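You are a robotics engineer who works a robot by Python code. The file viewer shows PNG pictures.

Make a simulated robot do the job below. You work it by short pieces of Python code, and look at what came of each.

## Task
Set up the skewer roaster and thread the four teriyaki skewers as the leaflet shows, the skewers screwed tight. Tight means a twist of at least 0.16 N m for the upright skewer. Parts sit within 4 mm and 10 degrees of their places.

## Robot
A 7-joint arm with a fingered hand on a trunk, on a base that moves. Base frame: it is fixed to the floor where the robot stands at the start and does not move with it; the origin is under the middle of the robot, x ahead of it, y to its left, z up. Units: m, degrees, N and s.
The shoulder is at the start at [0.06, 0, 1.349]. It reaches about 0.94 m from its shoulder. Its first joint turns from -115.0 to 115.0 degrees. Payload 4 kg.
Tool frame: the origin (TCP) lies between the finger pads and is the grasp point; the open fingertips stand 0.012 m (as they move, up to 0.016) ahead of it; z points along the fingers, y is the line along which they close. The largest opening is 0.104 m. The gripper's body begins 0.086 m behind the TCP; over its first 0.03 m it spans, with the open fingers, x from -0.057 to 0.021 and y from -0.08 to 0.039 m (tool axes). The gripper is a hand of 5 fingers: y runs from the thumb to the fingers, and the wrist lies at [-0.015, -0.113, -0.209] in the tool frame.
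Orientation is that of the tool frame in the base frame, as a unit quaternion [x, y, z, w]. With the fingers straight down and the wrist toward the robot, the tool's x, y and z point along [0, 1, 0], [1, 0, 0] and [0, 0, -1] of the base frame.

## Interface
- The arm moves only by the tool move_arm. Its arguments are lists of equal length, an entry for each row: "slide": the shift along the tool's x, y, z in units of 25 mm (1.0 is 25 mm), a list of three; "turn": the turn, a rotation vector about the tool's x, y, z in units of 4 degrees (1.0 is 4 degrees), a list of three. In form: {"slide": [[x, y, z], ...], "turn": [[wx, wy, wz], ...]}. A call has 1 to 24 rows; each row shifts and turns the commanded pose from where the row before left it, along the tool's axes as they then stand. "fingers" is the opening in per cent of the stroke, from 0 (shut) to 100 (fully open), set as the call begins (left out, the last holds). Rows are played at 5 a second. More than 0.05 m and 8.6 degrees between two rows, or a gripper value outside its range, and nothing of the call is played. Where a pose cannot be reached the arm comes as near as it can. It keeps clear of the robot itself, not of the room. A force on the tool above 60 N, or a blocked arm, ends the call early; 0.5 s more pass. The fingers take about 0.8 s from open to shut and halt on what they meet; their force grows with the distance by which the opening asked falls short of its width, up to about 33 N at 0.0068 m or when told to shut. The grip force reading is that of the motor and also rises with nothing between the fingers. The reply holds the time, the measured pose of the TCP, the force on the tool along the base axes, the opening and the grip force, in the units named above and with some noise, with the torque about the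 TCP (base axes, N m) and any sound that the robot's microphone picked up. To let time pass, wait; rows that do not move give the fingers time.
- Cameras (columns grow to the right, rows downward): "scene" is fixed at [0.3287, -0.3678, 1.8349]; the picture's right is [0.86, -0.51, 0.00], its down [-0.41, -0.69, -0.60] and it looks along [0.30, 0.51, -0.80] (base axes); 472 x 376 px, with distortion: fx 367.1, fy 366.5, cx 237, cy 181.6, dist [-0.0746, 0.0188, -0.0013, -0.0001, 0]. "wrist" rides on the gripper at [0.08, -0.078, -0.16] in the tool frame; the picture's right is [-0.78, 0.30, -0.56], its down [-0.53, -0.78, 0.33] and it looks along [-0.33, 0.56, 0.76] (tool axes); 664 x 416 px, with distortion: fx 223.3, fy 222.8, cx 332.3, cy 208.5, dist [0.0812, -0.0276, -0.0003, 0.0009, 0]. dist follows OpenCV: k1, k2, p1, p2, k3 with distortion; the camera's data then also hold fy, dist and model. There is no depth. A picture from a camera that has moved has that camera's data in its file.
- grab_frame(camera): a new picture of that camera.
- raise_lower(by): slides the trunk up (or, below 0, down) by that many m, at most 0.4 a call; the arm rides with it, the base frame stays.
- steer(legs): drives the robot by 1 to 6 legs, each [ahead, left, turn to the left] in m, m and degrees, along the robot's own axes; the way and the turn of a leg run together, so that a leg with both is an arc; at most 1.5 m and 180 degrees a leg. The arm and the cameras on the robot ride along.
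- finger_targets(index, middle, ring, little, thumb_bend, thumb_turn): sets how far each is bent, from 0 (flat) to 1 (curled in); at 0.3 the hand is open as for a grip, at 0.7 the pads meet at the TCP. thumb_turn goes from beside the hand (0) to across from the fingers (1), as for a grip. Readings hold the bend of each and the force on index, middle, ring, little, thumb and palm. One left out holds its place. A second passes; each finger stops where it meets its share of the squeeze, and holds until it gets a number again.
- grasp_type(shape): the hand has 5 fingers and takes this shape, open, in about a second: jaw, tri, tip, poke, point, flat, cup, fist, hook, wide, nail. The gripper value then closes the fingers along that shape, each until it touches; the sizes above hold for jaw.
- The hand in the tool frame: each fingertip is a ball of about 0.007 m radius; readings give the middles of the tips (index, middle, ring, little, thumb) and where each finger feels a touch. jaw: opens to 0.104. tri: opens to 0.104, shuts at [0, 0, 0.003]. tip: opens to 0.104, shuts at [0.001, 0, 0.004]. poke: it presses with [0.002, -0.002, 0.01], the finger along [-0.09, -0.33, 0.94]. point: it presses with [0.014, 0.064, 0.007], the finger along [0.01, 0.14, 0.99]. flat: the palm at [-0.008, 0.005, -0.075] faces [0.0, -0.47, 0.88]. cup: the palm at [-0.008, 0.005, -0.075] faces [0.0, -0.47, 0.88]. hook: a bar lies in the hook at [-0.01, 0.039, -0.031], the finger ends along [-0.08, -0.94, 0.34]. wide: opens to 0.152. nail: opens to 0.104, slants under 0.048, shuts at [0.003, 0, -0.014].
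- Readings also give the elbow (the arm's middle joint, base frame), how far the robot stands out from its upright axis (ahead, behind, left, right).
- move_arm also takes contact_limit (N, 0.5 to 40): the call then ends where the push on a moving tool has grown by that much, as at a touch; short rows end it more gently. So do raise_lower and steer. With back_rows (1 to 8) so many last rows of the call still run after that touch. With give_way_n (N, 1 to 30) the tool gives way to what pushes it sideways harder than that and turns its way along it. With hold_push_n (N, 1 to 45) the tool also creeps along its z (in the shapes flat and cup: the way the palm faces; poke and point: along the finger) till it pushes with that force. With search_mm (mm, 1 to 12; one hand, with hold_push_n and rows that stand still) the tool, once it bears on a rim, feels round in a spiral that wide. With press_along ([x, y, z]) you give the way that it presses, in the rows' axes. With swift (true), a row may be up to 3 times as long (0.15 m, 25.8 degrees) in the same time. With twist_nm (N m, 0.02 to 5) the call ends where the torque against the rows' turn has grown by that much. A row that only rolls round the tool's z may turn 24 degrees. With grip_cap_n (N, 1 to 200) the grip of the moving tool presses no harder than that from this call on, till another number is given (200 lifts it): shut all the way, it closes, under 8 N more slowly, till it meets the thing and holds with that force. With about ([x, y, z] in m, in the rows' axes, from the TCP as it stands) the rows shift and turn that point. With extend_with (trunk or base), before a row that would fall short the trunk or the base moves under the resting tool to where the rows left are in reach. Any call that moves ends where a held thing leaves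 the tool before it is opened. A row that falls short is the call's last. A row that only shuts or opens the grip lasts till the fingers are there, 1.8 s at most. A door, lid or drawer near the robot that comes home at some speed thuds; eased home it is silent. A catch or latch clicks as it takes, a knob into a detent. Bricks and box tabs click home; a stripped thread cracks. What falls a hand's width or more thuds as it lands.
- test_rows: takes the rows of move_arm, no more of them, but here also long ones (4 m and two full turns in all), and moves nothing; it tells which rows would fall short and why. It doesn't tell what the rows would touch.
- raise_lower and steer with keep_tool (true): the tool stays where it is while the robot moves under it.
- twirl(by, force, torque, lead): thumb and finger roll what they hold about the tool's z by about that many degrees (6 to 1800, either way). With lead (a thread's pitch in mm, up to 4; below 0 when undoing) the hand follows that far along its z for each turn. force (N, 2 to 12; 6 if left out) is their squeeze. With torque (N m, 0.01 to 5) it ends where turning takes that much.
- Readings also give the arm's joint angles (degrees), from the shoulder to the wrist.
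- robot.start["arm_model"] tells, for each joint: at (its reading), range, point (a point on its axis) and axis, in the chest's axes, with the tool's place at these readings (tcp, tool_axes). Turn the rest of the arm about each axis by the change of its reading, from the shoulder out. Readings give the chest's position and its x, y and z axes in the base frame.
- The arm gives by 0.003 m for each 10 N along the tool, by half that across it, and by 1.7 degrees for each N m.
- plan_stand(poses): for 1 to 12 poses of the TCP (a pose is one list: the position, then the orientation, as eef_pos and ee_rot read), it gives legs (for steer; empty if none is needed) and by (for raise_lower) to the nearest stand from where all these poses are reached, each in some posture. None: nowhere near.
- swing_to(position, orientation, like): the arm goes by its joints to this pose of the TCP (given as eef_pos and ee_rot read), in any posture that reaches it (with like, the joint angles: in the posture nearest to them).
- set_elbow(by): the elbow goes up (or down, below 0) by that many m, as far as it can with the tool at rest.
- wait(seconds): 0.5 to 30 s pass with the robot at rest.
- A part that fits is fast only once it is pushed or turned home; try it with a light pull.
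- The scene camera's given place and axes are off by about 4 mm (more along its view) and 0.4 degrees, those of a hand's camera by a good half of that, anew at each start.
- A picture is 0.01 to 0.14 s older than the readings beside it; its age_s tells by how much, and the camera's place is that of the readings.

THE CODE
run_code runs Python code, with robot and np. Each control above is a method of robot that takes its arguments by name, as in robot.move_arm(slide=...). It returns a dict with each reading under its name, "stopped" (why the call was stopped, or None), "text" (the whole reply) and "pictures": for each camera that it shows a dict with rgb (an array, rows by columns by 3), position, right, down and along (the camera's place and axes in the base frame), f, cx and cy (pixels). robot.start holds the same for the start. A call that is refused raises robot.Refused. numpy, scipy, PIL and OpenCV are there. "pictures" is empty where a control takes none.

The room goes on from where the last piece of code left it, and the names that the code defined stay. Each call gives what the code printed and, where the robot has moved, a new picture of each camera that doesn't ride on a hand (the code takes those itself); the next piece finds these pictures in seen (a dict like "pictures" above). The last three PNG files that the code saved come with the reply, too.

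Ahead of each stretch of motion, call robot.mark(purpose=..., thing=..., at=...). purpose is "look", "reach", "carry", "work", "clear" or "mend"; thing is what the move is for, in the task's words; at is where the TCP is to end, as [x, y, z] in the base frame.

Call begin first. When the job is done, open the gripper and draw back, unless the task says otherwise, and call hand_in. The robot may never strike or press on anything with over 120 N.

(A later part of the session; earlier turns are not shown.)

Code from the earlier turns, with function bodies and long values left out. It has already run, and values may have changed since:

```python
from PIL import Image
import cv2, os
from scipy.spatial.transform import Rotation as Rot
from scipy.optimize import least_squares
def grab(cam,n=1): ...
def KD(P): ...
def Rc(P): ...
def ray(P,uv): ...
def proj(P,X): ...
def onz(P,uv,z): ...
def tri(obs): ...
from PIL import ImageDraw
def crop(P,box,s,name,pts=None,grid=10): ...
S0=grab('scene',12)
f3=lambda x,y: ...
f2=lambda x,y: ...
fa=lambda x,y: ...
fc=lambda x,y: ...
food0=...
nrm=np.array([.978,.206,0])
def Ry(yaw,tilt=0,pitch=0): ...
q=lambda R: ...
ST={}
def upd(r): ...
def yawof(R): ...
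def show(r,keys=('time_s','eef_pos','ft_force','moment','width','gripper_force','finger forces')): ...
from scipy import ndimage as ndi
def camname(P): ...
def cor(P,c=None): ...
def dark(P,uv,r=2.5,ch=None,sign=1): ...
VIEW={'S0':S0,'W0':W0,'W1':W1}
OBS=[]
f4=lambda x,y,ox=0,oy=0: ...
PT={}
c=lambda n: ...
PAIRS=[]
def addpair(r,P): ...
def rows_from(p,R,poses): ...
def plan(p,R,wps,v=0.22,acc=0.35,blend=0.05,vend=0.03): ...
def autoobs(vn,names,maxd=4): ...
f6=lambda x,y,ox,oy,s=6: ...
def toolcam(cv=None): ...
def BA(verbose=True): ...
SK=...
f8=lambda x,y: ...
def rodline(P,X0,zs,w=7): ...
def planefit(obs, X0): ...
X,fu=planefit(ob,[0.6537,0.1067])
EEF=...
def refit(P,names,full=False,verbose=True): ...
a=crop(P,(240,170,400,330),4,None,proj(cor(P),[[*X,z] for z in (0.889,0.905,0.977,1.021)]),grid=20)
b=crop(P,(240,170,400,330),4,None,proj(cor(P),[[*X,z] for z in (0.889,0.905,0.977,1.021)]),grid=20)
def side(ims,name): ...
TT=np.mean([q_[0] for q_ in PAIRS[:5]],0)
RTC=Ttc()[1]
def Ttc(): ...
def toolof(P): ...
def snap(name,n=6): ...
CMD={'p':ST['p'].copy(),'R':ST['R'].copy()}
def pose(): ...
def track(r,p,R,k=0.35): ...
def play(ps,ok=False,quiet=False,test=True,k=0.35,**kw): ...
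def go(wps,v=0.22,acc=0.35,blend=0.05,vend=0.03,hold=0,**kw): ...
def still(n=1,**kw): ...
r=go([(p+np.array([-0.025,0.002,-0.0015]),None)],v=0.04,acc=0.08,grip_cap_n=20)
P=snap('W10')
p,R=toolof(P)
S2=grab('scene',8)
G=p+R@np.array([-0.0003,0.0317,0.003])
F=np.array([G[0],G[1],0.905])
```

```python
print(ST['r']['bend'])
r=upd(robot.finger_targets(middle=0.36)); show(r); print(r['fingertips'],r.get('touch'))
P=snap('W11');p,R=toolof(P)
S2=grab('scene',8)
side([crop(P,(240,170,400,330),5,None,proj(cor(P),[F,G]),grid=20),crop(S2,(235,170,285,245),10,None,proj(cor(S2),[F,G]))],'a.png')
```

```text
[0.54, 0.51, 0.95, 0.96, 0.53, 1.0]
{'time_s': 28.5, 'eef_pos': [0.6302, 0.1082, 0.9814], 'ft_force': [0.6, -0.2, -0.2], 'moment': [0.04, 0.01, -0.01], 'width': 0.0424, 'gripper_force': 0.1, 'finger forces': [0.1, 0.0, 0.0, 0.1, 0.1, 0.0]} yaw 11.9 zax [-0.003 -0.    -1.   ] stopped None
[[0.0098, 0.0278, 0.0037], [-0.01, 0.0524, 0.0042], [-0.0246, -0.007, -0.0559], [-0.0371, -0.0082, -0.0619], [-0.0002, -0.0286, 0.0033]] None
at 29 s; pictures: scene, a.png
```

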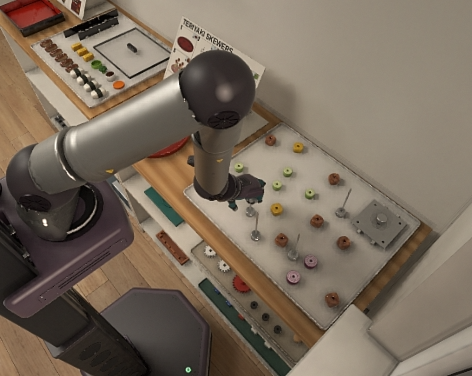

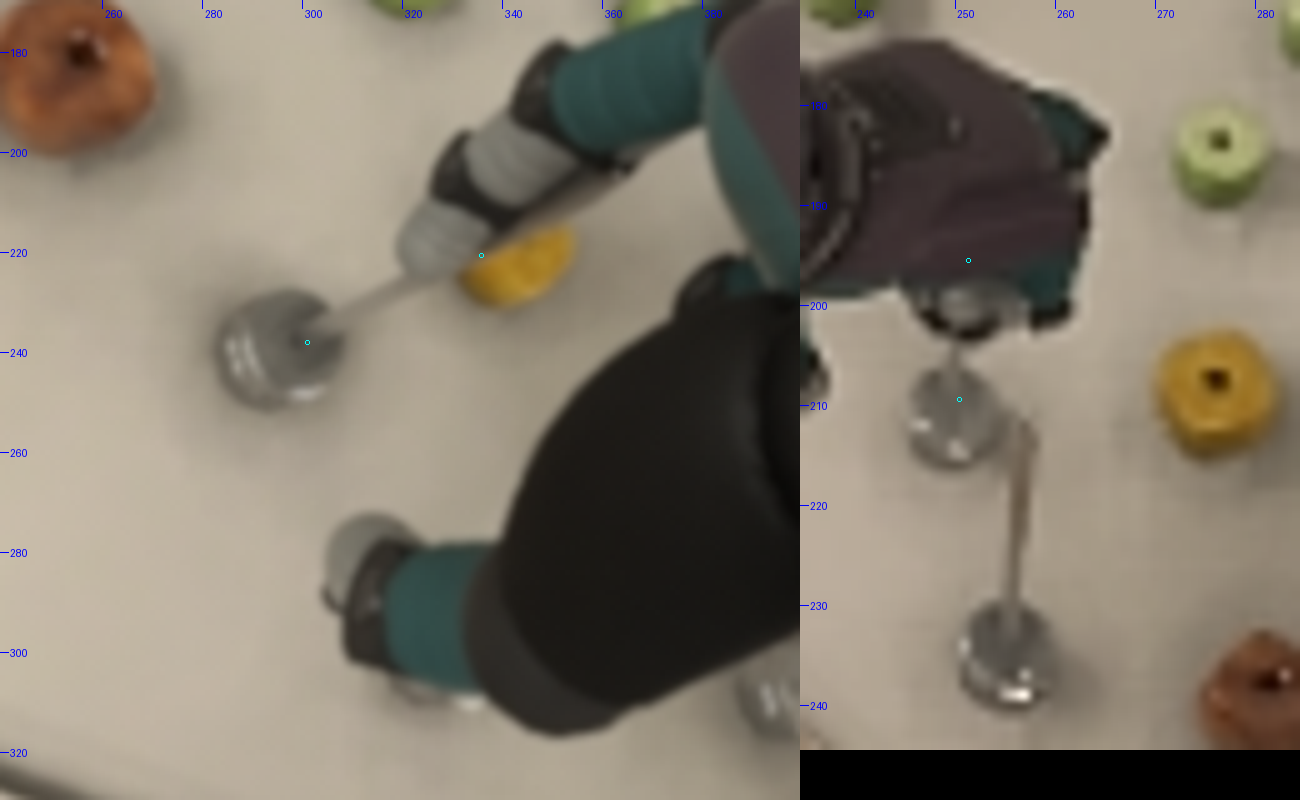

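```python
SK['s1']=np.array([0.6607,0.1150])
def seg(a,b,r,r2=None):
    a=np.array(a,float);b=np.array(b,float);n=max(2,int(np.linalg.norm(b-a)/0.005)+1);r2=r if r2 is None else r2
    return [[*(a+(b-a)*t),r+(r2-r)*t] for t in np.linspace(0,1,n)]
def handmodel(w=0.04,shape='tip'):
    S=[];h=w/2+0.007
    S+=seg([-.015,-.113,-.209],[-.015,-.075,-.158],.046)+seg([-.015,-.075,-.158],[-.017,-.045,-.118],.040,.036)
    for x in (.008,-.008,-.025,-.044): S+=seg([x,-.03,-.107],[x,.028,-.072],.016,.013)
    def fing(x,h): 
        pip=[x,.030+.55*h,-.032-.15*h+.004];dip=[x,h+.014-.15*h,-.010]
        return seg([x,.031,-.070],pip,.009)+seg(pip,dip,.008)+seg(dip,[x,h,.004],.007)
    def curl(x,dz): return seg([x,.031,-.070+dz*.4],[x,.033,-.025+dz],.009)+seg([x,.033,-.025+dz],[x,.006,-.022+dz],.008)+seg([x,.006,-.022+dz],[x,-.005,-.046+dz],.007)
    S+=fing(.002 if shape=='tip' else .008,h)+(curl(-.010,0) if shape=='tip' else fing(-.009,h))+curl(-.027,-.009)+curl(-.047,-.02)
    S+=seg([.004,-.03,-.09],[.002,-.032-.3*h,-.05],.02,.016)+seg([.002,-.032-.3*h,-.05],[0,-h-.008,-.015],.011,.009)+seg([0,-h-.008,-.015],[0,-h,.003],.008,.007)
    S+=[[.084,-.085,-.170,.028]]+seg([.075,-.085,-.175],[.02,-.085,-.17],.012)
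    return np.array(S)
TRAY=0.889
HT={'c':0.023,'y':0.0155,'g':0.0155,'o':0.0165};RAD={'c':0.020,'y':0.019,'g':0.0145,'o':0.018}
LEFT=set(food0); RODS={k:(v,TRAY,1.0215) for k,v in SK.items()}; EXTRA={}
LA=np.array([0.6587,0.7863,0.886]);LB=np.array([0.7482,0.3788,0.886]);LT=np.array([0.892,0.41,1.14])
def cyl(Sx,xy,r,z0,z1):
    dr=np.linalg.norm(Sx[:,:2]-xy,axis=1)-r;dz=np.maximum(Sx[:,2]-z1,z0-Sx[:,2])
    return (np.where((dr>0)&(dz>0),np.hypot(dr,dz),np.maximum(dr,dz))-Sx[:,3]).min()
def clear(p,R,w=0.04,shape='tip',skip=(),held=None):
    H=handmodel(w,shape)
    if held is not None: H=np.vstack([H,held])
    Sx=np.c_[H[:,:3]@R.T+p,H[:,3]];D={}
    for n in LEFT:
        if n not in skip: D[n]=cyl(Sx,PT[n][:2],RAD[n[0]],TRAY,TRAY+HT[n[0]])
    for n,(xy,z0,z1) in RODS.items():
        if n in skip: continue
        D[n]=cyl(Sx,xy,0.0025,z0,z1)
        if n+'f' not in skip: D[n+'f']=cyl(Sx,xy,0.014,z0,z0+0.016)
    for n,(xy,r,z0,z1) in EXTRA.items():
        if n not in skip: D[n]=cyl(Sx,xy,r,z0,z1)
    e1=(LA-LB)/np.linalg.norm(LA-LB);e2=LT-LB;e2-=e1*(e2@e1);l2=np.linalg.norm(e2);e2/=l2
    d=Sx[:,:3]-LB;a=np.clip(d@e1,0,0.42);b=np.clip(d@e2,0,l2)
    D['leaflet']=(np.linalg.norm(d-a[:,None]*e1-b[:,None]*e2,axis=1)-Sx[:,3]).min()
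    ds=(Sx[:,:2]-np.array([0.685,-0.276]))@np.array([-0.206,0.978]);dx=(Sx[:,:2]-np.array([0.685,-0.276]))@nrm[:2]
    D['sill']=(np.linalg.norm(np.maximum(np.c_[ds,dx,Sx[:,2]-1.023],0),axis=1)-Sx[:,3]).min()
    D['wallR']=(ds+0.02-Sx[:,3]+np.where(dx<0,0.06,0)).min()
    D['wallB']=(1.04-Sx[:,:2]@nrm[:2]-Sx[:,3]).min()
    return sorted(((round(float(v)*1000),k) for k,v in D.items()))[:4]
EXTRA['plate']=(np.array([0.9685,-0.1135]),0.07,TRAY,0.899);EXTRA['knob']=(np.array([0.9685,-0.1135]),0.015,TRAY,0.93)
def overlay(P,p,R,w,shape,box,s):
    im=crop(P,box,s,None,grid=0);d=ImageDraw.Draw(im);Q=cor(P);H=handmodel(w,shape);Xs=H[:,:3]@R.T+p
    uv=proj(Q,Xs);rr=H[:,3]/((Xs-Q['position'])@Q['along'])*P['f']
    M=np.zeros((im.height,im.width),np.uint8)
    for (u,v),r_ in zip(uv,rr): cv2.circle(M,(int((u-box[0]+.5)*s),int((v-box[1]+.5)*s)),int(r_*s),255,-1)
    A=np.array(im);cs,_=cv2.findContours(M,cv2.RETR_LIST,cv2.CHAIN_APPROX_NONE);cv2.drawContours(A,cs,-1,(0,255,255),1)
    return Image.fromarray(A)
side([overlay(S0,np.array(robot.start['eef_pos']),Ry(0),0.104,'tri',(210,275,360,376),5),overlay(S2,ST['p'],ST['R'],0.044,'tri',(180,130,280,230),6)],'a.png')
for s_ in ('s1','s2','s3','s4'):
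    for yaw in (-75,-40,-20,0,20,40,60,80,100):
        print(s_,yaw,clear(np.array([*SK[s_],0.9005]),Ry(yaw,24),skip=(s_+'f',)))
```

```text
s1 -75 [(9, 's1'), (18, 's2f'), (23, 's2'), (27, 'c3')]
s1 -40 [(-7, 's2'), (9, 's1'), (9, 's2f'), (18, 'y2')]
s1 -20 [(-11, 's2'), (9, 's1'), (10, 's2f'), (15, 'y2')]
s1 0 [(-18, 's2'), (9, 's1'), (16, 'y2'), (22, 's2f')]
s1 20 [(-34, 's2'), (9, 's1'), (9, 'y2'), (36, 's2f')]
s1 40 [(-7, 's2'), (8, 'y2'), (9, 's1'), (28, 's2f')]
s1 60 [(7, 'y2'), (9, 's1'), (19, 's2'), (22, 's3')]
s1 80 [(9, 's1'), (11, 'y2'), (16, 'c3'), (29, 's2f')]
s1 100 [(9, 's1'), (15, 'c3'), (28, 'y2'), (39, 's2f')]
s2 -75 [(9, 's2'), (20, 'c6'), (41, 's1f'), (52, 's1')]
s2 -40 [(7, 'c6'), (9, 's2'), (56, 's1f'), (56, 's3f')]
s2 -20 [(8, 'c6'), (9, 's2'), (40, 's3f'), (47, 's3')]
s2 0 [(0, 'c6'), (9, 's2'), (29, 's3'), (31, 's3f')]
s2 20 [(0, 'c6'), (9, 's2'), (28, 's3'), (39, 's3f')]
s2 40 [(0, 'c6'), (9, 's2'), (16, 's3'), (34, 's1f')]
s2 60 [(-16, 's3'), (3, 'c6'), (9, 's2'), (26, 's1f')]
s2 80 [(-22, 's3'), (9, 's2'), (19, 'y2'), (21, 'c6')]
s2 100 [(9, 's2'), (10, 's3'), (14, 'c6'), (20, 's1f')]
s3 -75 [(-5, 'c6'), (-3, 'o1'), (6, 'o2'), (9, 's3')]
s3 -40 [(-5, 'o1'), (6, 'o2'), (9, 's3'), (11, 'c6')]
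s3 -20 [(3, 'o1'), (8, 'o2'), (9, 's3'), (20, 'c6')]
s3 0 [(5, 'o1'), (9, 's3'), (23, 'o2'), (30, 'c6')]
s3 20 [(4, 'o1'), (9, 's3'), (13, 'o2'), (23, 'c6')]
s3 40 [(4, 'o1'), (7, 'o2'), (9, 's3'), (13, 'c6')]
s3 60 [(5, 'c6'), (9, 'o1'), (9, 'o2'), (9, 's3')]
s3 80 [(-6, 'c6'), (5, 'o1'), (9, 's3'), (18, 'o2')]
s3 100 [(-10, 'c6'), (-3, 'o1'), (9, 's3'), (26, 'o2')]
s4 -75 [(9, 's4'), (11, 'plate'), (12, 'c7'), (15, 'c5')]
s4 -40 [(6, 'plate'), (9, 's4'), (18, 'c7'), (21, 'c5')]
s4 -20 [(9, 's4'), (10, 'plate'), (18, 'c5'), (25, 'c7')]
s4 0 [(9, 's4'), (13, 'plate'), (22, 'c5'), (24, 'knob')]
s4 20 [(9, 's4'), (12, 'plate'), (18, 'knob'), (30, 'c5')]
s4 40 [(9, 's4'), (13, 'plate'), (25, 'knob'), (35, 'wallR')]
s4 60 [(9, 's4'), (13, 'plate'), (26, 'wallR'), (31, 'knob')]
s4 80 [(9, 's4'), (17, 'plate'), (34, 'wallR'), (39, 'knob')]
s4 100 [(9, 's4'), (11, 'plate'), (30, 'wallB'), (37, 'c4')]
at 29 s; pictures: a.png
```

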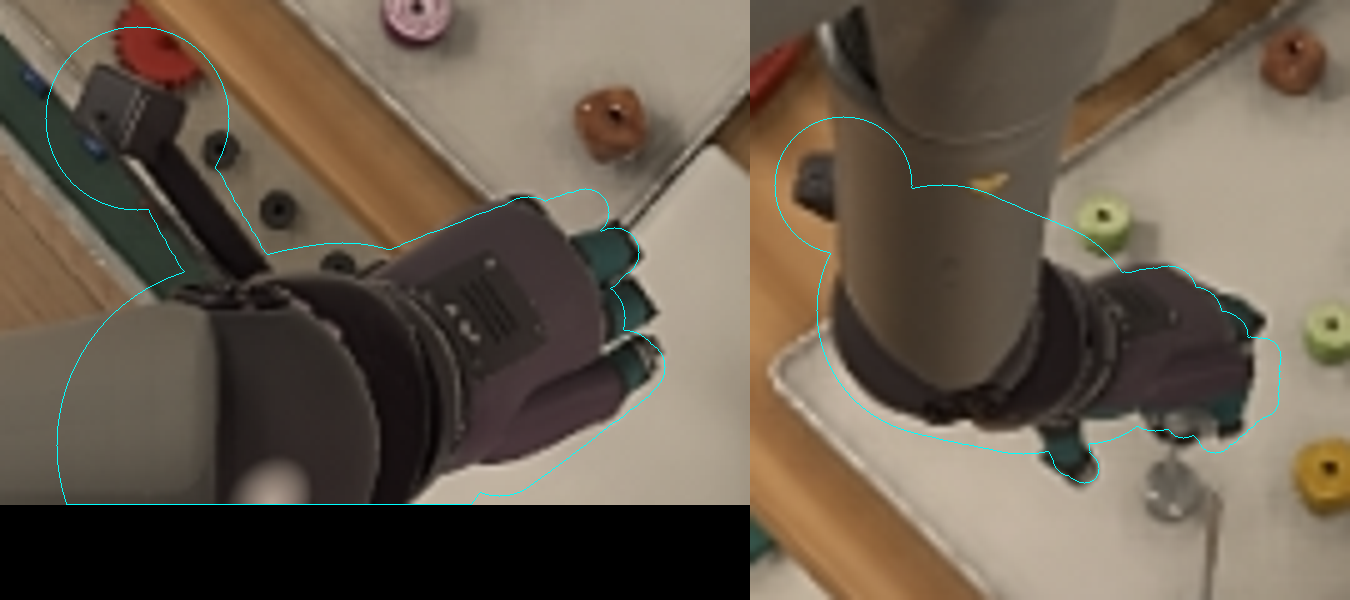

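```python
p,R=pose()
robot.mark(purpose='mend',thing='skewer',at=[0.661,0.115,0.901])
r=go([(p+R@np.array([0.003,0.007,-0.012]),R,0.005),(p+R@np.array([0.003,0.009,-0.055]),R,0.012),([*SK['s1'],1.05],Ry(74,24))],v=0.12,acc=0.2)
r=upd(robot.grasp_type(shape='tip')); show(r)
P=snap('W12')
pts=proj(cor(P),[[*SK['s1'],z] for z in (0.889,0.905,1.021)]+list(PT.values()))
crop(P,(0,0,664,416),2,'b.png',pts,grid=50)
crop(P,(220,160,420,360),6,'a.png',pts,grid=20)
```

```text
{'time_s': 31.7, 'eef_pos': [0.6594, 0.1138, 1.0489], 'ft_force': [0.1, 0.4, -0.1], 'moment': [0.0, 0.0, -0.03], 'width': 0.0424, 'gripper_force': 0.0, 'finger forces': [0.0, 0.0, 0.0, 0.0, 0.0, 0.1]} yaw 74.1 zax [-0.391  0.114 -0.913] stopped None
{'time_s': 32.6, 'eef_pos': [0.6598, 0.1133, 1.0492], 'ft_force': [-0.3, 0.3, -0.7], 'moment': [0.01, -0.01, 0.0], 'width': 0.1022, 'gripper_force': 0.1, 'finger forces': [0.1, 0.0, 0.1, 0.1, 0.0, 0.0]} yaw 74.1 zax [-0.389  0.112 -0.914] stopped None
at 33 s; pictures: scene, b.png, a.png
```

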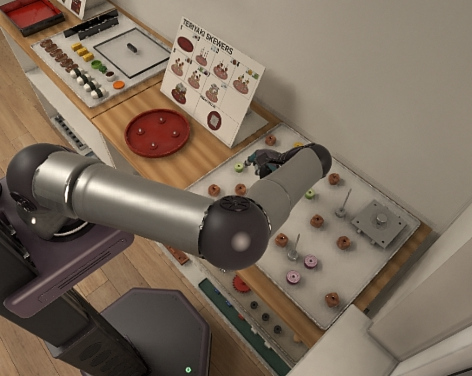

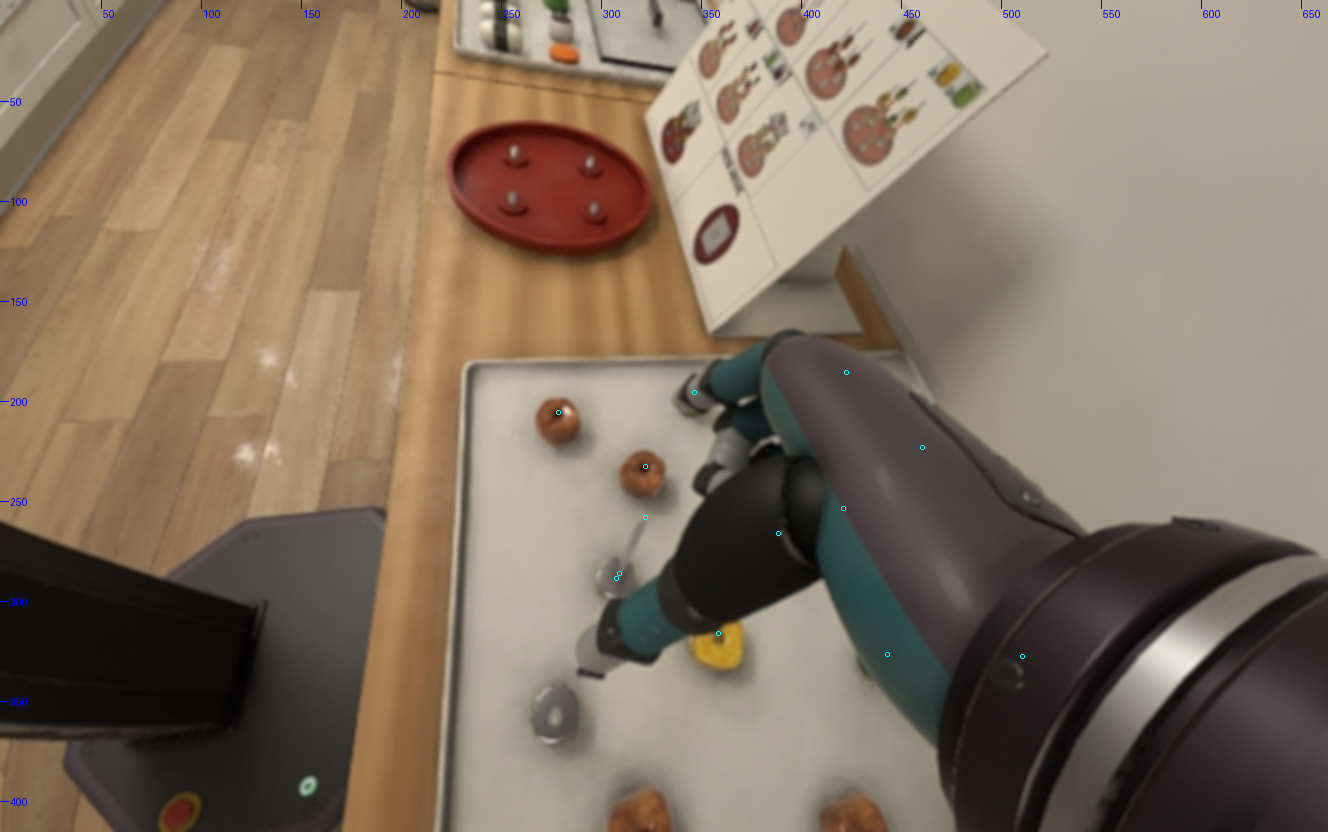

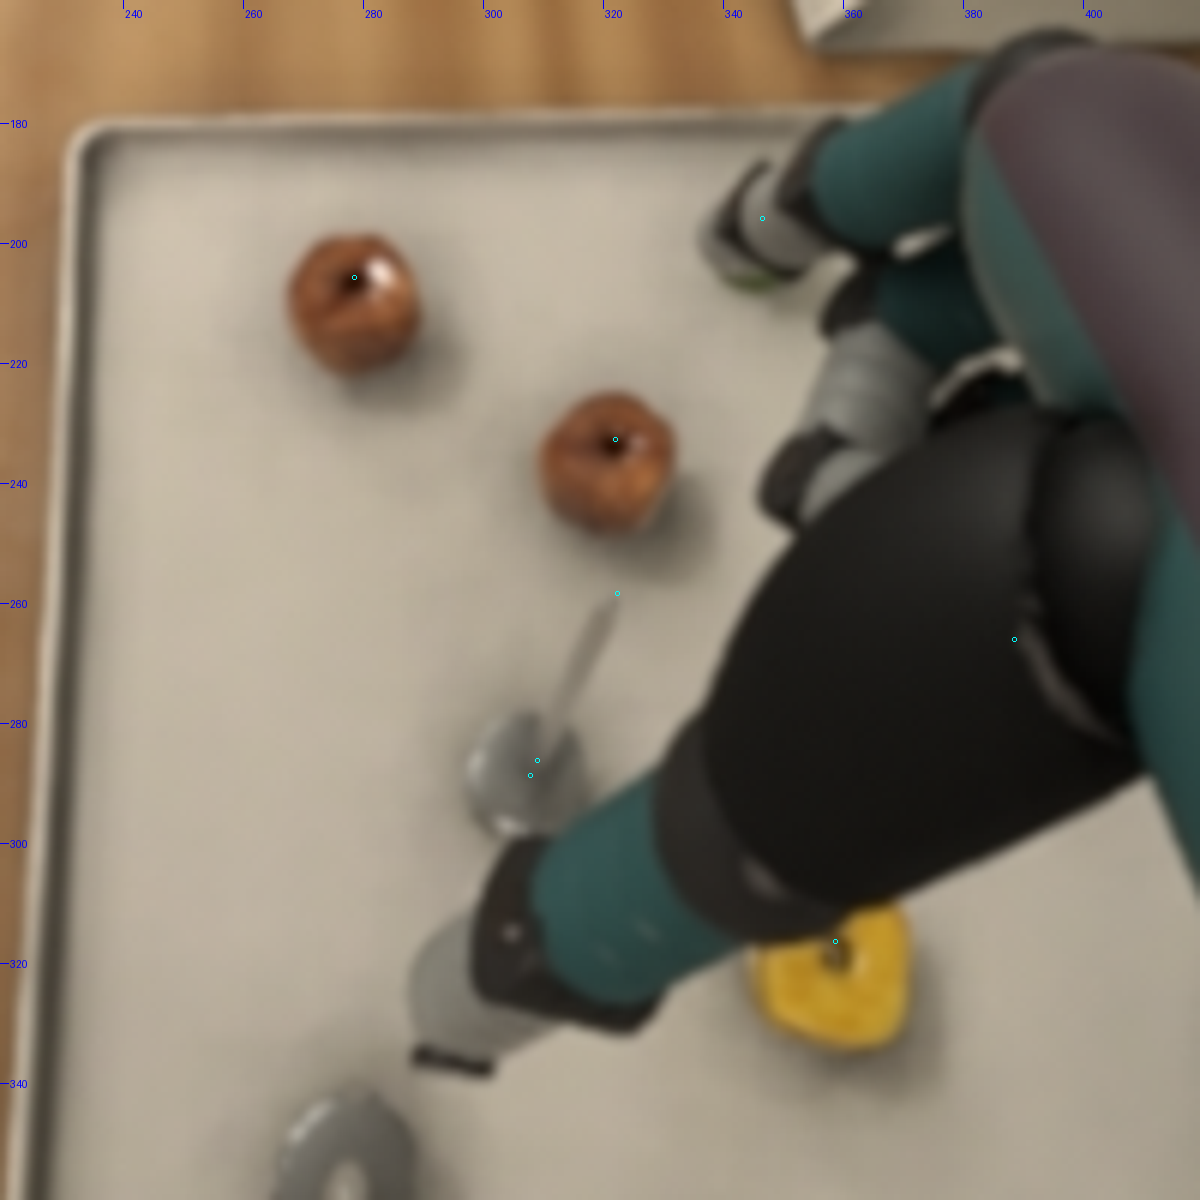

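```python
def repose(vn,p):
    P=VIEW[vn];p0,R=toolof(P);P['position']=np.array(p)+R@TT
repose('W0',[0.5089,-0.2929,1.1144]);repose('W1',[0.7332,-0.078,1.1124])
for vn in EEF: repose(vn,EEF[vn])
OBS[:]=[o for o in OBS if not(o[0]=='W3' and o[1]=='c2')]
autoobs('W12',['c2','c3','y2'])
autoobs('W5',['c1','y1','g1','g2','g3','c3','o2','y2'])
autoobs('W10',['c1','g1','g2','g3','c3','c2'])
OBS.append(('W3','c2',np.array(f2(268,488)),1.0))
BA(['W12','W5','W10'])
for k,v in PT.items(): print(k,v)
P=VIEW['W12']
side([crop(P,(215,50,335,135),8,None,grid=10)],'a.png')
def edgepts(P,c0,rmax,score,n=36):
    S=score(P['rgb'].astype(float));out=[]
    for a in np.linspace(0,2*np.pi,n,endpoint=False):
        s=np.arange(0,rmax,.2);I=ndi.map_coordinates(S,[c0[1]+s*np.sin(a),c0[0]+s*np.cos(a)],order=1)
        bg=np.median(I[-8:]);k0=np.where(I>bg+0.35*(I.max()-bg))[0][-1]
        top=I[max(0,k0-14):k0+1].max();k=np.where(I>(top+bg)/2)[0][-1]
        out.append([c0[0]+(s[k]+.1)*np.cos(a),c0[1]+(s[k]+.1)*np.sin(a)])
    return np.array(out)
def hulld(P,pts3,uv):
    h=cv2.convexHull(proj(P,pts3).astype(np.float32))
    return np.array([cv2.pointPolygonTest(h,(float(u),float(v)),True) for u,v in uv])
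AN=np.linspace(0,2*np.pi,48,endpoint=False)
def ring(x,y,z,r): return np.c_[x+r*np.cos(AN),y+r*np.sin(AN),np.full(48,z)]
grn=lambda I:(I[...,1]-I[...,2])/(I.sum(2)+30)
ims=[]
for n,vs in (('g3',['W1','W3','W5','W7']),('g1',['W3','W5','W7','W10']),('g2',['W1','W3','W5','W7'])):
    E=[]
    for vn in vs:
        Q=c(vn);c0=proj(Q,PT[n]-[0,0,.008])[0];rm=np.linalg.norm(proj(Q,ring(*PT[n]-[0,0,.008],.024))-c0,axis=1).max();E.append((Q,edgepts(VIEW[vn],c0,rm,grn)))
    s=least_squares(lambda x:np.concatenate([hulld(Q,np.vstack([ring(x[0],x[1],x[2],x[4]),ring(x[0],x[1],x[3],x[4])]),e) for Q,e in E]),[*PT[n],0.889,.014],diff_step=None,x_scale=.001,loss='soft_l1',f_scale=.4,jac=lambda x:np.array([(np.concatenate([hulld(Q,np.vstack([ring(*(x+d)[:3],(x+d)[4]),ring(*(x+d)[[0,1,3]],(x+d)[4])]),e) for Q,e in E])-np.concatenate([hulld(Q,np.vstack([ring(*(x-d)[:3],(x-d)[4]),ring(*(x-d)[[0,1,3]],(x-d)[4])]),e) for Q,e in E]))/4e-4 for d in np.eye(5)*2e-4]).T)
    print(n,s.x,np.median(abs(s.fun)))
```

```text
skip y2 [ -0.2525 -11.6709]
wrist [ 2.5561  0.6584  0.9088 -4.6952  1.9814 -0.3627] sd [0.601  0.7095 1.5454 2.2621 2.1395 0.6363]
scene [ 0.8465  1.35   -0.5908 -1.4555 -0.9315 -6.2792]
tips [array([-0.3, -0.5]), array([-0.1, -0.5])] cam in tool [ 0.0791 -0.077  -0.1601]
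W12 {'c2': (0.8, -0.6), 'c3': (0.7, -0.5)}
W5 {'c1': (-0.3, -0.4), 'y1': (-0.3, -0.2), 'g1': (-0.3, -0.2), 'g2': (-0.2, -0.6), 'g3': (-0.3, -0.2), 'c3': (-0.3, -0.1), 'o2': (-0.1, 0.1), 'y2': (-0.3, -0.1)}
W10 {'c1': (0.0, 1.0), 'g1': (0.4, 1.0), 'g2': (0.1, 0.7), 'g3': (0.1, 0.9), 'c3': (0.5, 1.0), 'c2': (0.3, 1.6)}
c1 [0.872  0.3255 0.9085]
c3 [0.6742 0.1952 0.9095]
c4 [0.9543 0.081  0.9096]
c5 [ 0.8112 -0.0161  0.9106]
c6 [ 0.6837 -0.0156  0.9116]
c7 [ 0.8322 -0.1119  0.911 ]
c8 [ 0.7012 -0.2256  0.9108]
g2 [0.8439 0.1815 0.9031]
g3 [0.7834 0.1541 0.9031]
g4 [0.8542 0.0759 0.9019]
h1 [ 1.0029 -0.0618  0.8982]
h2 [ 0.9154 -0.0808  0.898 ]
h3 [ 1.0209 -0.1497  0.8992]
h4 [ 0.934  -0.1687  0.8982]
o1 [ 0.717  -0.1104  0.904 ]
o2 [ 0.6497 -0.1232  0.9038]
y1 [0.937  0.2512 0.9026]
y2 [0.7318 0.0803 0.9036]
c2 [0.6012 0.2352 0.9096]
g1 [0.716  0.2772 0.9049]
g3 [0.7841 0.154  0.9027 0.8891 0.0149] 0.22319959046916904
g1 [0.7177 0.2778 0.9031 0.8889 0.0148] 0.32120703663029004
g2 [0.8446 0.1811 0.9026 0.8879 0.0148] 0.18344225717869578
at 33 s; pictures: a.png
```

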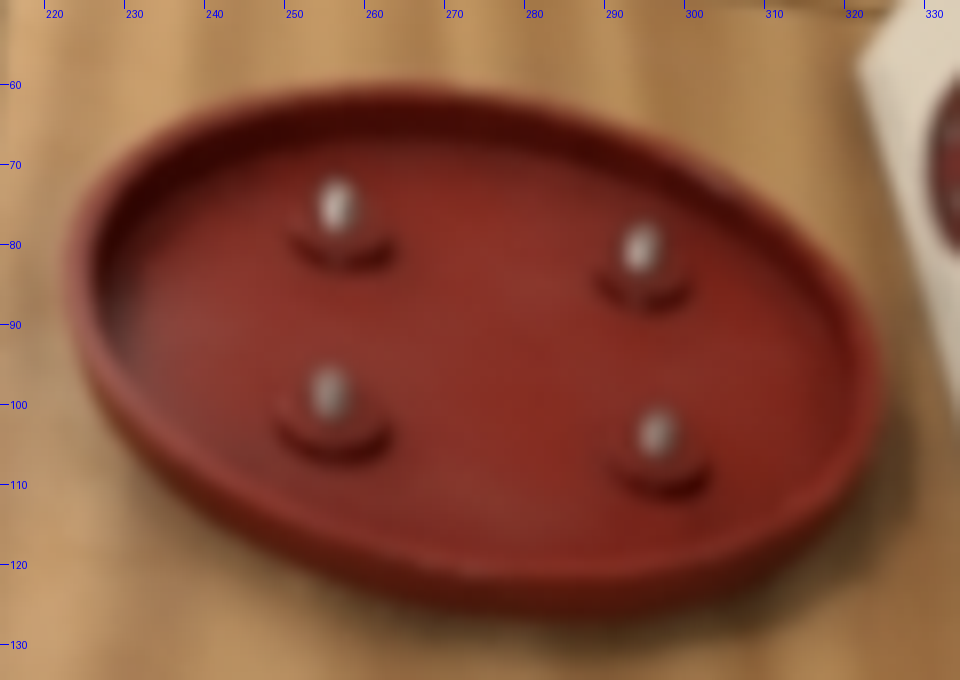

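```python
TRAY=0.8888
print(tri([(c('W12'),f6(615,596,220,160)),(c('W11'),f6(640,165,240,170,5))]))
print(onz(c('W12'),f6(615,596,220,160),1.0205),onz(c('W12'),f6(537,765,220,160),0.9045),onz(c('W11'),f6(305,341,240,170,5),0.9045))
fs=lambda x,y:f6(x,y,215,50,8)
STUD={}
for n,a,b in [('A',(603,270),(642,248)),('B',(308,425),(338,206)),('C',(792,460),(657,433)),('D',(491,627),(329,393))]:
    STUD[n],e=tri([(c('S0'),dark(S0,fc(*a),1.8,1,-1)),(c('W12'),dark(VIEW['W12'],fs(*b),3.5,1,-1))]);print(n,STUD[n],e)
print('leaflet',tri([(c('S0'),f3(796,203)),(c('W12'),f2(1048,53))]),tri([(c('S0'),f3(694,441)),(c('W12'),f2(711,334))]),tri([(c('S0'),f3(482,271)),(c('W12'),f2(644,115))]))
PIN=np.array([0.0,0,0.0037])
R=Ry(74,24)
SK['s1']=np.array([0.6607,0.1135]);RODS['s1']=(SK['s1'],TRAY,1.0215)
r=go([(np.array([*SK['s1'],0.922])-R@PIN,R)],v=0.15,acc=0.25,fingers=45)
print(r['fingertips'])
P=snap('W13');p,R=toolof(P)
pts=proj(cor(P),[[*SK['s1'],z] for z in (0.889,0.9045,1.021)]+list(PT.values())+[p+R@np.array(f) for f in r['fingertips']])
crop(P,(0,0,664,416),2,'b.png',pts,grid=50)
crop(P,(250,160,410,320),7,'a.png',pts,grid=20)
```

```text
(array([0.6611, 0.1144, 1.0233]), [0.001223479916349309, 0.0012234799163495546])
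[0.6607 0.1144 1.0205] [0.6612 0.1139 0.9045] [0.6616 0.1142 0.9045]
A [0.5846 0.6109 0.8996] [0.0009151196627011296, 0.0009151196627013245]
B [0.4967 0.5958 0.9006] [0.0009560380027066972, 0.000956038002706645]
C [0.5984 0.5239 0.8992] [0.0006162993698333176, 0.0006162993698332887]
D [0.511  0.5075 0.9016] [0.00010515479808419867, 0.00010515479808410965]
leaflet (array([0.8836, 0.4024, 1.145 ]), [4.5919779043207106e-05, 4.591977904336974e-05]) (array([0.7403, 0.3686, 0.8911]), [0.0023070426831550885, 0.0023070426831550152]) (array([0.6475, 0.7668, 0.8942]), [0.0024096456764533523, 0.0024096456764533506])
{'time_s': 34.5, 'eef_pos': [0.6616, 0.1123, 0.9253], 'ft_force': [-0.2, -0.4, -0.1], 'moment': [0.0, -0.01, 0.03], 'width': 0.0464, 'gripper_force': 0.1, 'finger forces': [0.0, 0.0, 0.0, 0.1, 0.1, 0.0]} yaw 74.2 zax [-0.391  0.113 -0.913] stopped None
[[-0.0002, 0.0301, 0.0037], [-0.0097, -0.0042, -0.047], [-0.0249, -0.007, -0.0546], [-0.0361, -0.008, -0.0622], [-0.0007, -0.0309, 0.0028]]
at 35 s; pictures: scene, b.png, a.png
```

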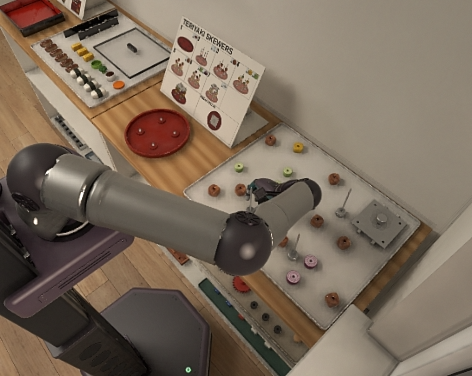

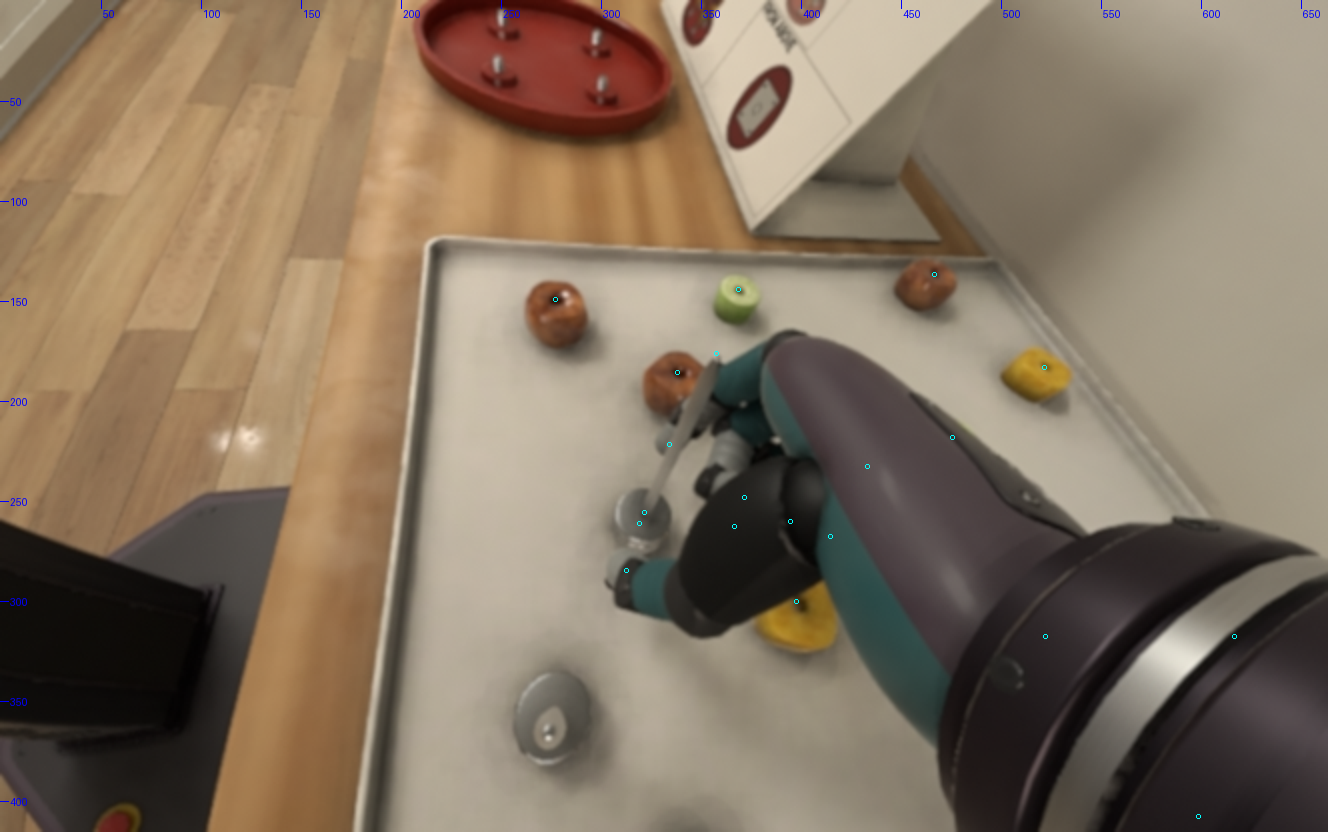

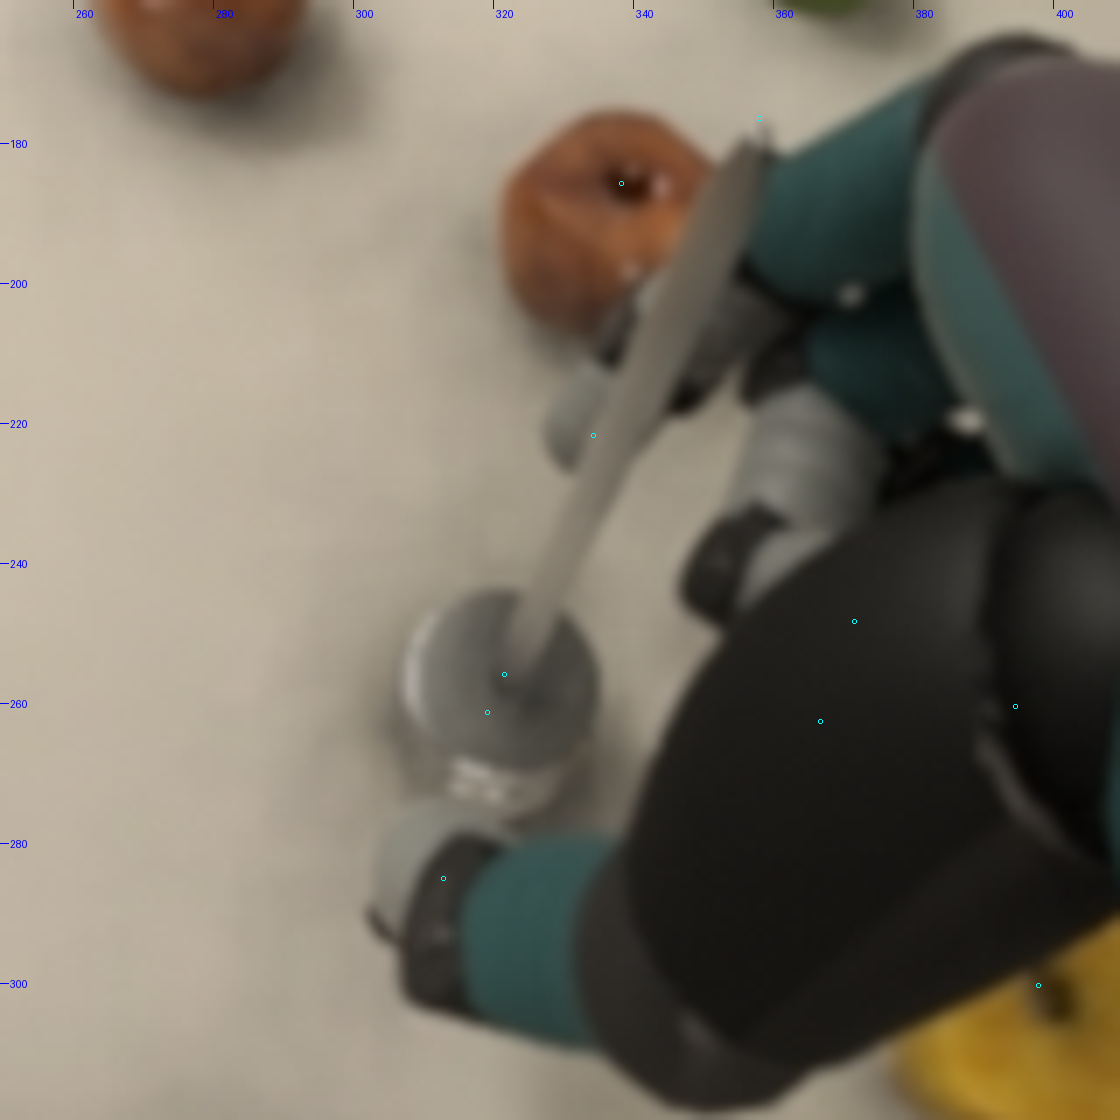

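```python
R=Ry(74,24)
Fc=onz(c('W13'),f6(503,680,250,160,7),0.903);print(Fc)
PIN=np.array([-0.0003,-0.0003,0.0035])
r=go([(np.array([*Fc[:2],0.8972])-R@PIN,R)],v=0.06,acc=0.15,fingers=36,test=False)
P=snap('W14');p,R=toolof(P)
a=crop(P,(270,150,390,320),5,None,proj(cor(P),[[*Fc[:2],z] for z in (0.889,0.903,1.021)]+[p+R@np.array(f) for f in r['fingertips']]),grid=20)
r=still(3,fingers=0,grip_cap_n=16); print(r['text'])
P=snap('W15');p,R=toolof(P)
b=crop(P,(270,150,390,320),5,None,proj(cor(P),[[*Fc[:2],z] for z in (0.889,0.903,1.021)]+[p+R@np.array(f) for f in r['fingertips']]),grid=20)
side([a,b],'a.png')
```

```text
[0.6608 0.1133 0.903 ]
{'time_s': 36.6, 'eef_pos': [0.6611, 0.1127, 0.8995], 'ft_force': [-0.6, 0.1, 0.5], 'moment': [0.0, 0.02, -0.04], 'width': 0.0378, 'gripper_force': 0.0, 'finger forces': [0.0, 0.0, 0.1, 0.0, 0.0, 0.1]} yaw 74.1 zax [-0.388  0.111 -0.915] stopped None
{'time_s': 38.5, 'eef_pos': [0.6604, 0.112, 0.9021], 'ft_force': [-0.3, 0.5, 3.0], 'moment': [-0.03, 0.01, -0.01], 'width': 0.0206, 'gripper_force': 15.8, 'finger forces': [14.0, 0.0, 0.1, 0.0, 13.3, 0.0]} yaw 74.1 zax [-0.388  0.111 -0.915] stopped None
time_s: 38.5
eef_pos: [0.6604, 0.112, 0.9021]
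ee_rot: [0.135, 0.969, 0.029, -0.204]
ft_force: [-0.3, 0.5, 3.0]
mean force: [0.05, 0.16, 1.08]
moment: [-0.03, 0.01, -0.01]
width: 0.0206
gripper_force: 15.8
shape: tip
bend: [0.62, 0.99, 1.0, 1.0, 0.62, 1.0]
finger forces: [14.0, 0.0, 0.1, 0.0, 13.3, 0.0]
fingertips: [[0.0003, 0.0175, 0.0039], [-0.0075, -0.0038, -0.0563], [-0.0246, -0.0067, -0.063], [-0.0365, -0.0072, -0.0701], [0.0008, -0.0181, 0.0027]]
touch: [[-0.0002, 0.0134, 0.0045], -, -, -, [-0.0003, -0.014, 0.0053]]
joint angles: [59.4, 98.6, 54.1, 70.7, -33.1, 56.3, -73.5]
elbow: [0.4685, -0.1406, 1.297]
joints allow a turn about the tool's z of: [260.0, -100.0]
trunk travel left (down, up): [-0.929, 0.061]
robot x, y, heading: [0.1745, 0.0999, 11.9]
stands out: [0.569, 0.276, 0.276, 0.37]
chest position: [0.1776, 0.1023, 1.3498]
chest axes: [[0.9784, 0.2069, -0.0014], [-0.2069, 0.9784, 0.0005], [0.0015, -0.0002, 1.0]]
at 39 s; pictures: scene, a.png
```

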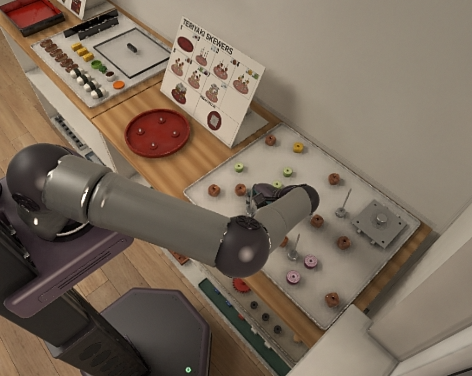

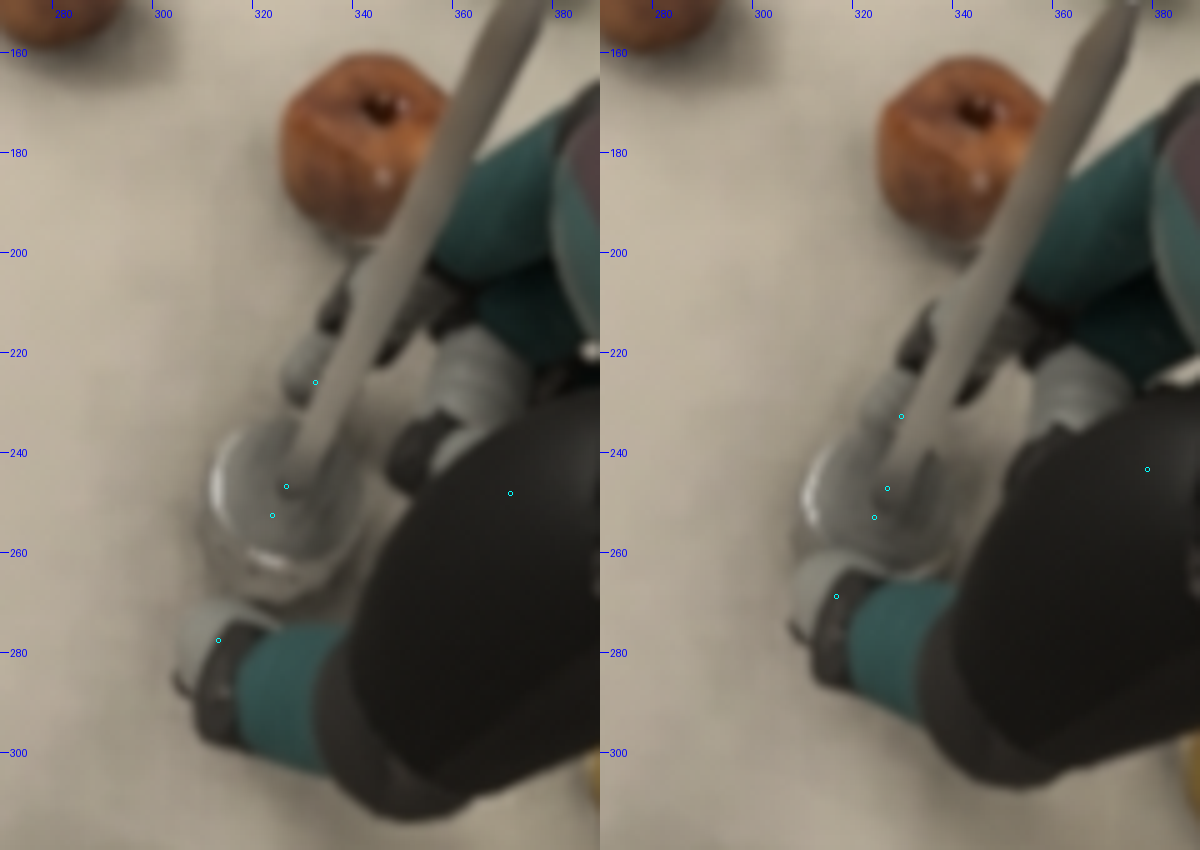

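```python
LA=np.array([0.6475,0.767,0.891]);LB=np.array([0.7403,0.3686,0.891]);LT=np.array([0.8836,0.4024,1.145])
GRIP={'p':ST['p'].copy(),'R':ST['R'].copy()}
del RODS['s1']
DC=np.mean([STUD[k] for k in 'ABCD'],0);print(DC)
crop(VIEW['W13'],(195,0,345,75),8,'a.png',proj(c('W13'),list(STUD.values())+list(ring(DC[0],DC[1],0.903,0.116)[::2])),grid=10)
sv=dict(RODS)
for n in 'ABCD':
    print(n,[(y,clear(np.array([*STUD[n][:2],0.907]),Ry(y,24),w=0.035)[0]) for y in range(100,-181,-20)])
    RODS[n]=(STUD[n][:2],0.895,1.028)
RODS=sv
p,R=pose()
for y0 in (70,):
    ps=plan(p,R,[(p+[0,0,0.07],R),([0.57,0.36,0.99],None),([*STUD['A'][:2],0.95],Ry(y0,24))])
    play(ps,test='only'); print(min(clear(a,b,0.03)[0] for a,b in ps[2:]))
    ps2=[(np.array([*STUD['A'][:2],0.92]),Ry(y,24)) for y in range(y0,-200,-30)]
    play(ps[3::4]+ps2,test='only')
```

```text
[0.5477 0.5595 0.9002]
A [(100, (39, 'leaflet')), (80, (34, 'leaflet')), (60, (36, 'leaflet')), (40, (44, 'leaflet')), (20, (59, 'leaflet')), (0, (60, 'leaflet')), (-20, (65, 'leaflet')), (-40, (73, 'leaflet')), (-60, (80, 'leaflet')), (-80, (88, 'leaflet')), (-100, (80, 'leaflet')), (-120, (73, 'leaflet')), (-140, (67, 'leaflet')), (-160, (52, 'leaflet')), (-180, (24, 'leaflet'))]
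B [(100, (-5, 'A')), (80, (-2, 'A')), (60, (12, 'Af')), (40, (25, 'Af')), (20, (31, 'Af')), (0, (34, 'Af')), (-20, (41, 'Af')), (-40, (52, 'Af')), (-60, (59, 'Af')), (-80, (68, 'Af')), (-100, (62, 'Af')), (-120, (54, 'Af')), (-140, (46, 'Af')), (-160, (37, 'Af')), (-180, (18, 'A'))]
C [(100, (31, 'Af')), (80, (36, 'Af')), (60, (41, 'leaflet')), (40, (50, 'leaflet')), (20, (62, 'Af')), (0, (65, 'Af')), (-20, (52, 'B')), (-40, (37, 'B')), (-60, (1, 'B')), (-80, (-24, 'B')), (-100, (-4, 'B')), (-120, (-23, 'A')), (-140, (-29, 'A')), (-160, (-12, 'A')), (-180, (-3, 'A'))]
D [(100, (-5, 'C')), (80, (-3, 'C')), (60, (12, 'Cf')), (40, (26, 'Cf')), (20, (31, 'Cf')), (0, (34, 'Cf')), (-20, (42, 'Cf')), (-40, (51, 'Bf')), (-60, (42, 'Bf')), (-80, (34, 'B')), (-100, (4, 'B')), (-120, (-24, 'B')), (-140, (-28, 'B')), (-160, (-13, 'A')), (-180, (-17, 'A'))]
16 every row is in reach
fingertips at the last pose, as now bent (base frame): [[0.588, 0.628, 0.946], [0.611, 0.597, 0.998], [0.627, 0.589, 0.998], [0.639, 0.584, 0.998], [0.576, 0.595, 0.947]]
(44, 's2')
13 would fall short: row 11, 12, 13 (row 11: the arm is stretched; short by 0.0 m and 23.0 degrees; no clear posture reaches the last pose from here; it does with the base 0.141 m ahead and 0.141 to the left; with extend_with the robot looks for a place from which the rows are in reach)
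fingertips at the last pose, as now bent (base frame): [[0.568, 0.606, 0.916], [0.583, 0.642, 0.967], [0.583, 0.659, 0.967], [0.581, 0.673, 0.968], [0.603, 0.612, 0.917]]
at 39 s; pictures: scene, a.png
```

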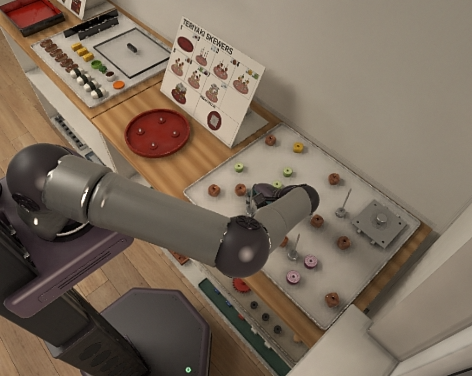

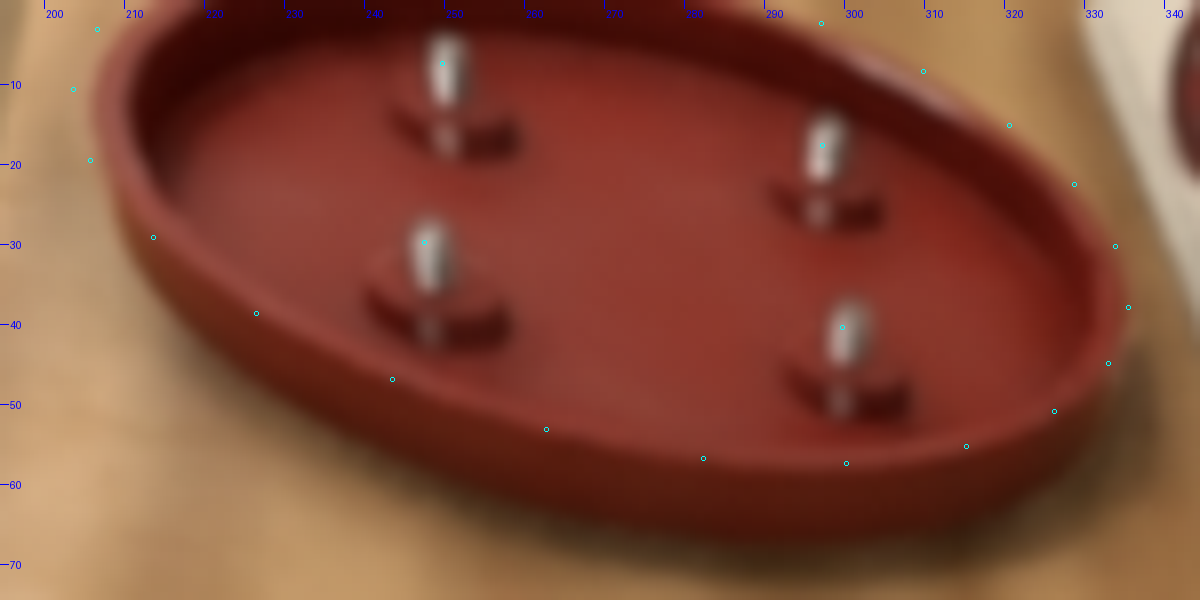

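```python
robot.mark(purpose='carry',thing='skewer',at=[0.585,0.611,0.915])
p,R=pose()
r=go([(p+[0,0,0.075],R),([0.59,0.33,0.99],None),([0.584,0.54,0.958],Ry(70,24))],blend=0.06)
print(r['fingertips'],r.get('touch'))
P=snap('W16',10);p,R=toolof(P)
crop(P,(0,0,664,416),2,'b.png',proj(cor(P),list(STUD.values())),grid=50)
crop(P,(200,120,400,300),6,'a.png',proj(cor(P),list(STUD.values())),grid=20)
```

```text
{'time_s': 42.8, 'eef_pos': [0.5843, 0.5398, 0.9594], 'ft_force': [-0.1, 0.0, -0.8], 'moment': [0.04, -0.02, -0.02], 'width': 0.0195, 'gripper_force': 16.1, 'finger forces': [13.4, 0.0, 0.1, 0.0, 14.0, 0.1]} yaw 70.1 zax [-0.386  0.141 -0.912] stopped None
[[0.0015, 0.0161, 0.0041], [-0.0081, -0.003, -0.0595], [-0.0254, -0.0038, -0.0653], [-0.0364, -0.0053, -0.0704], [0.0008, -0.0181, 0.0027]] [[0.0018, 0.0129, 0.0041], None, None, None, [0.0008, -0.0128, 0.0041]]
at 43 s; pictures: scene, b.png, a.png
```

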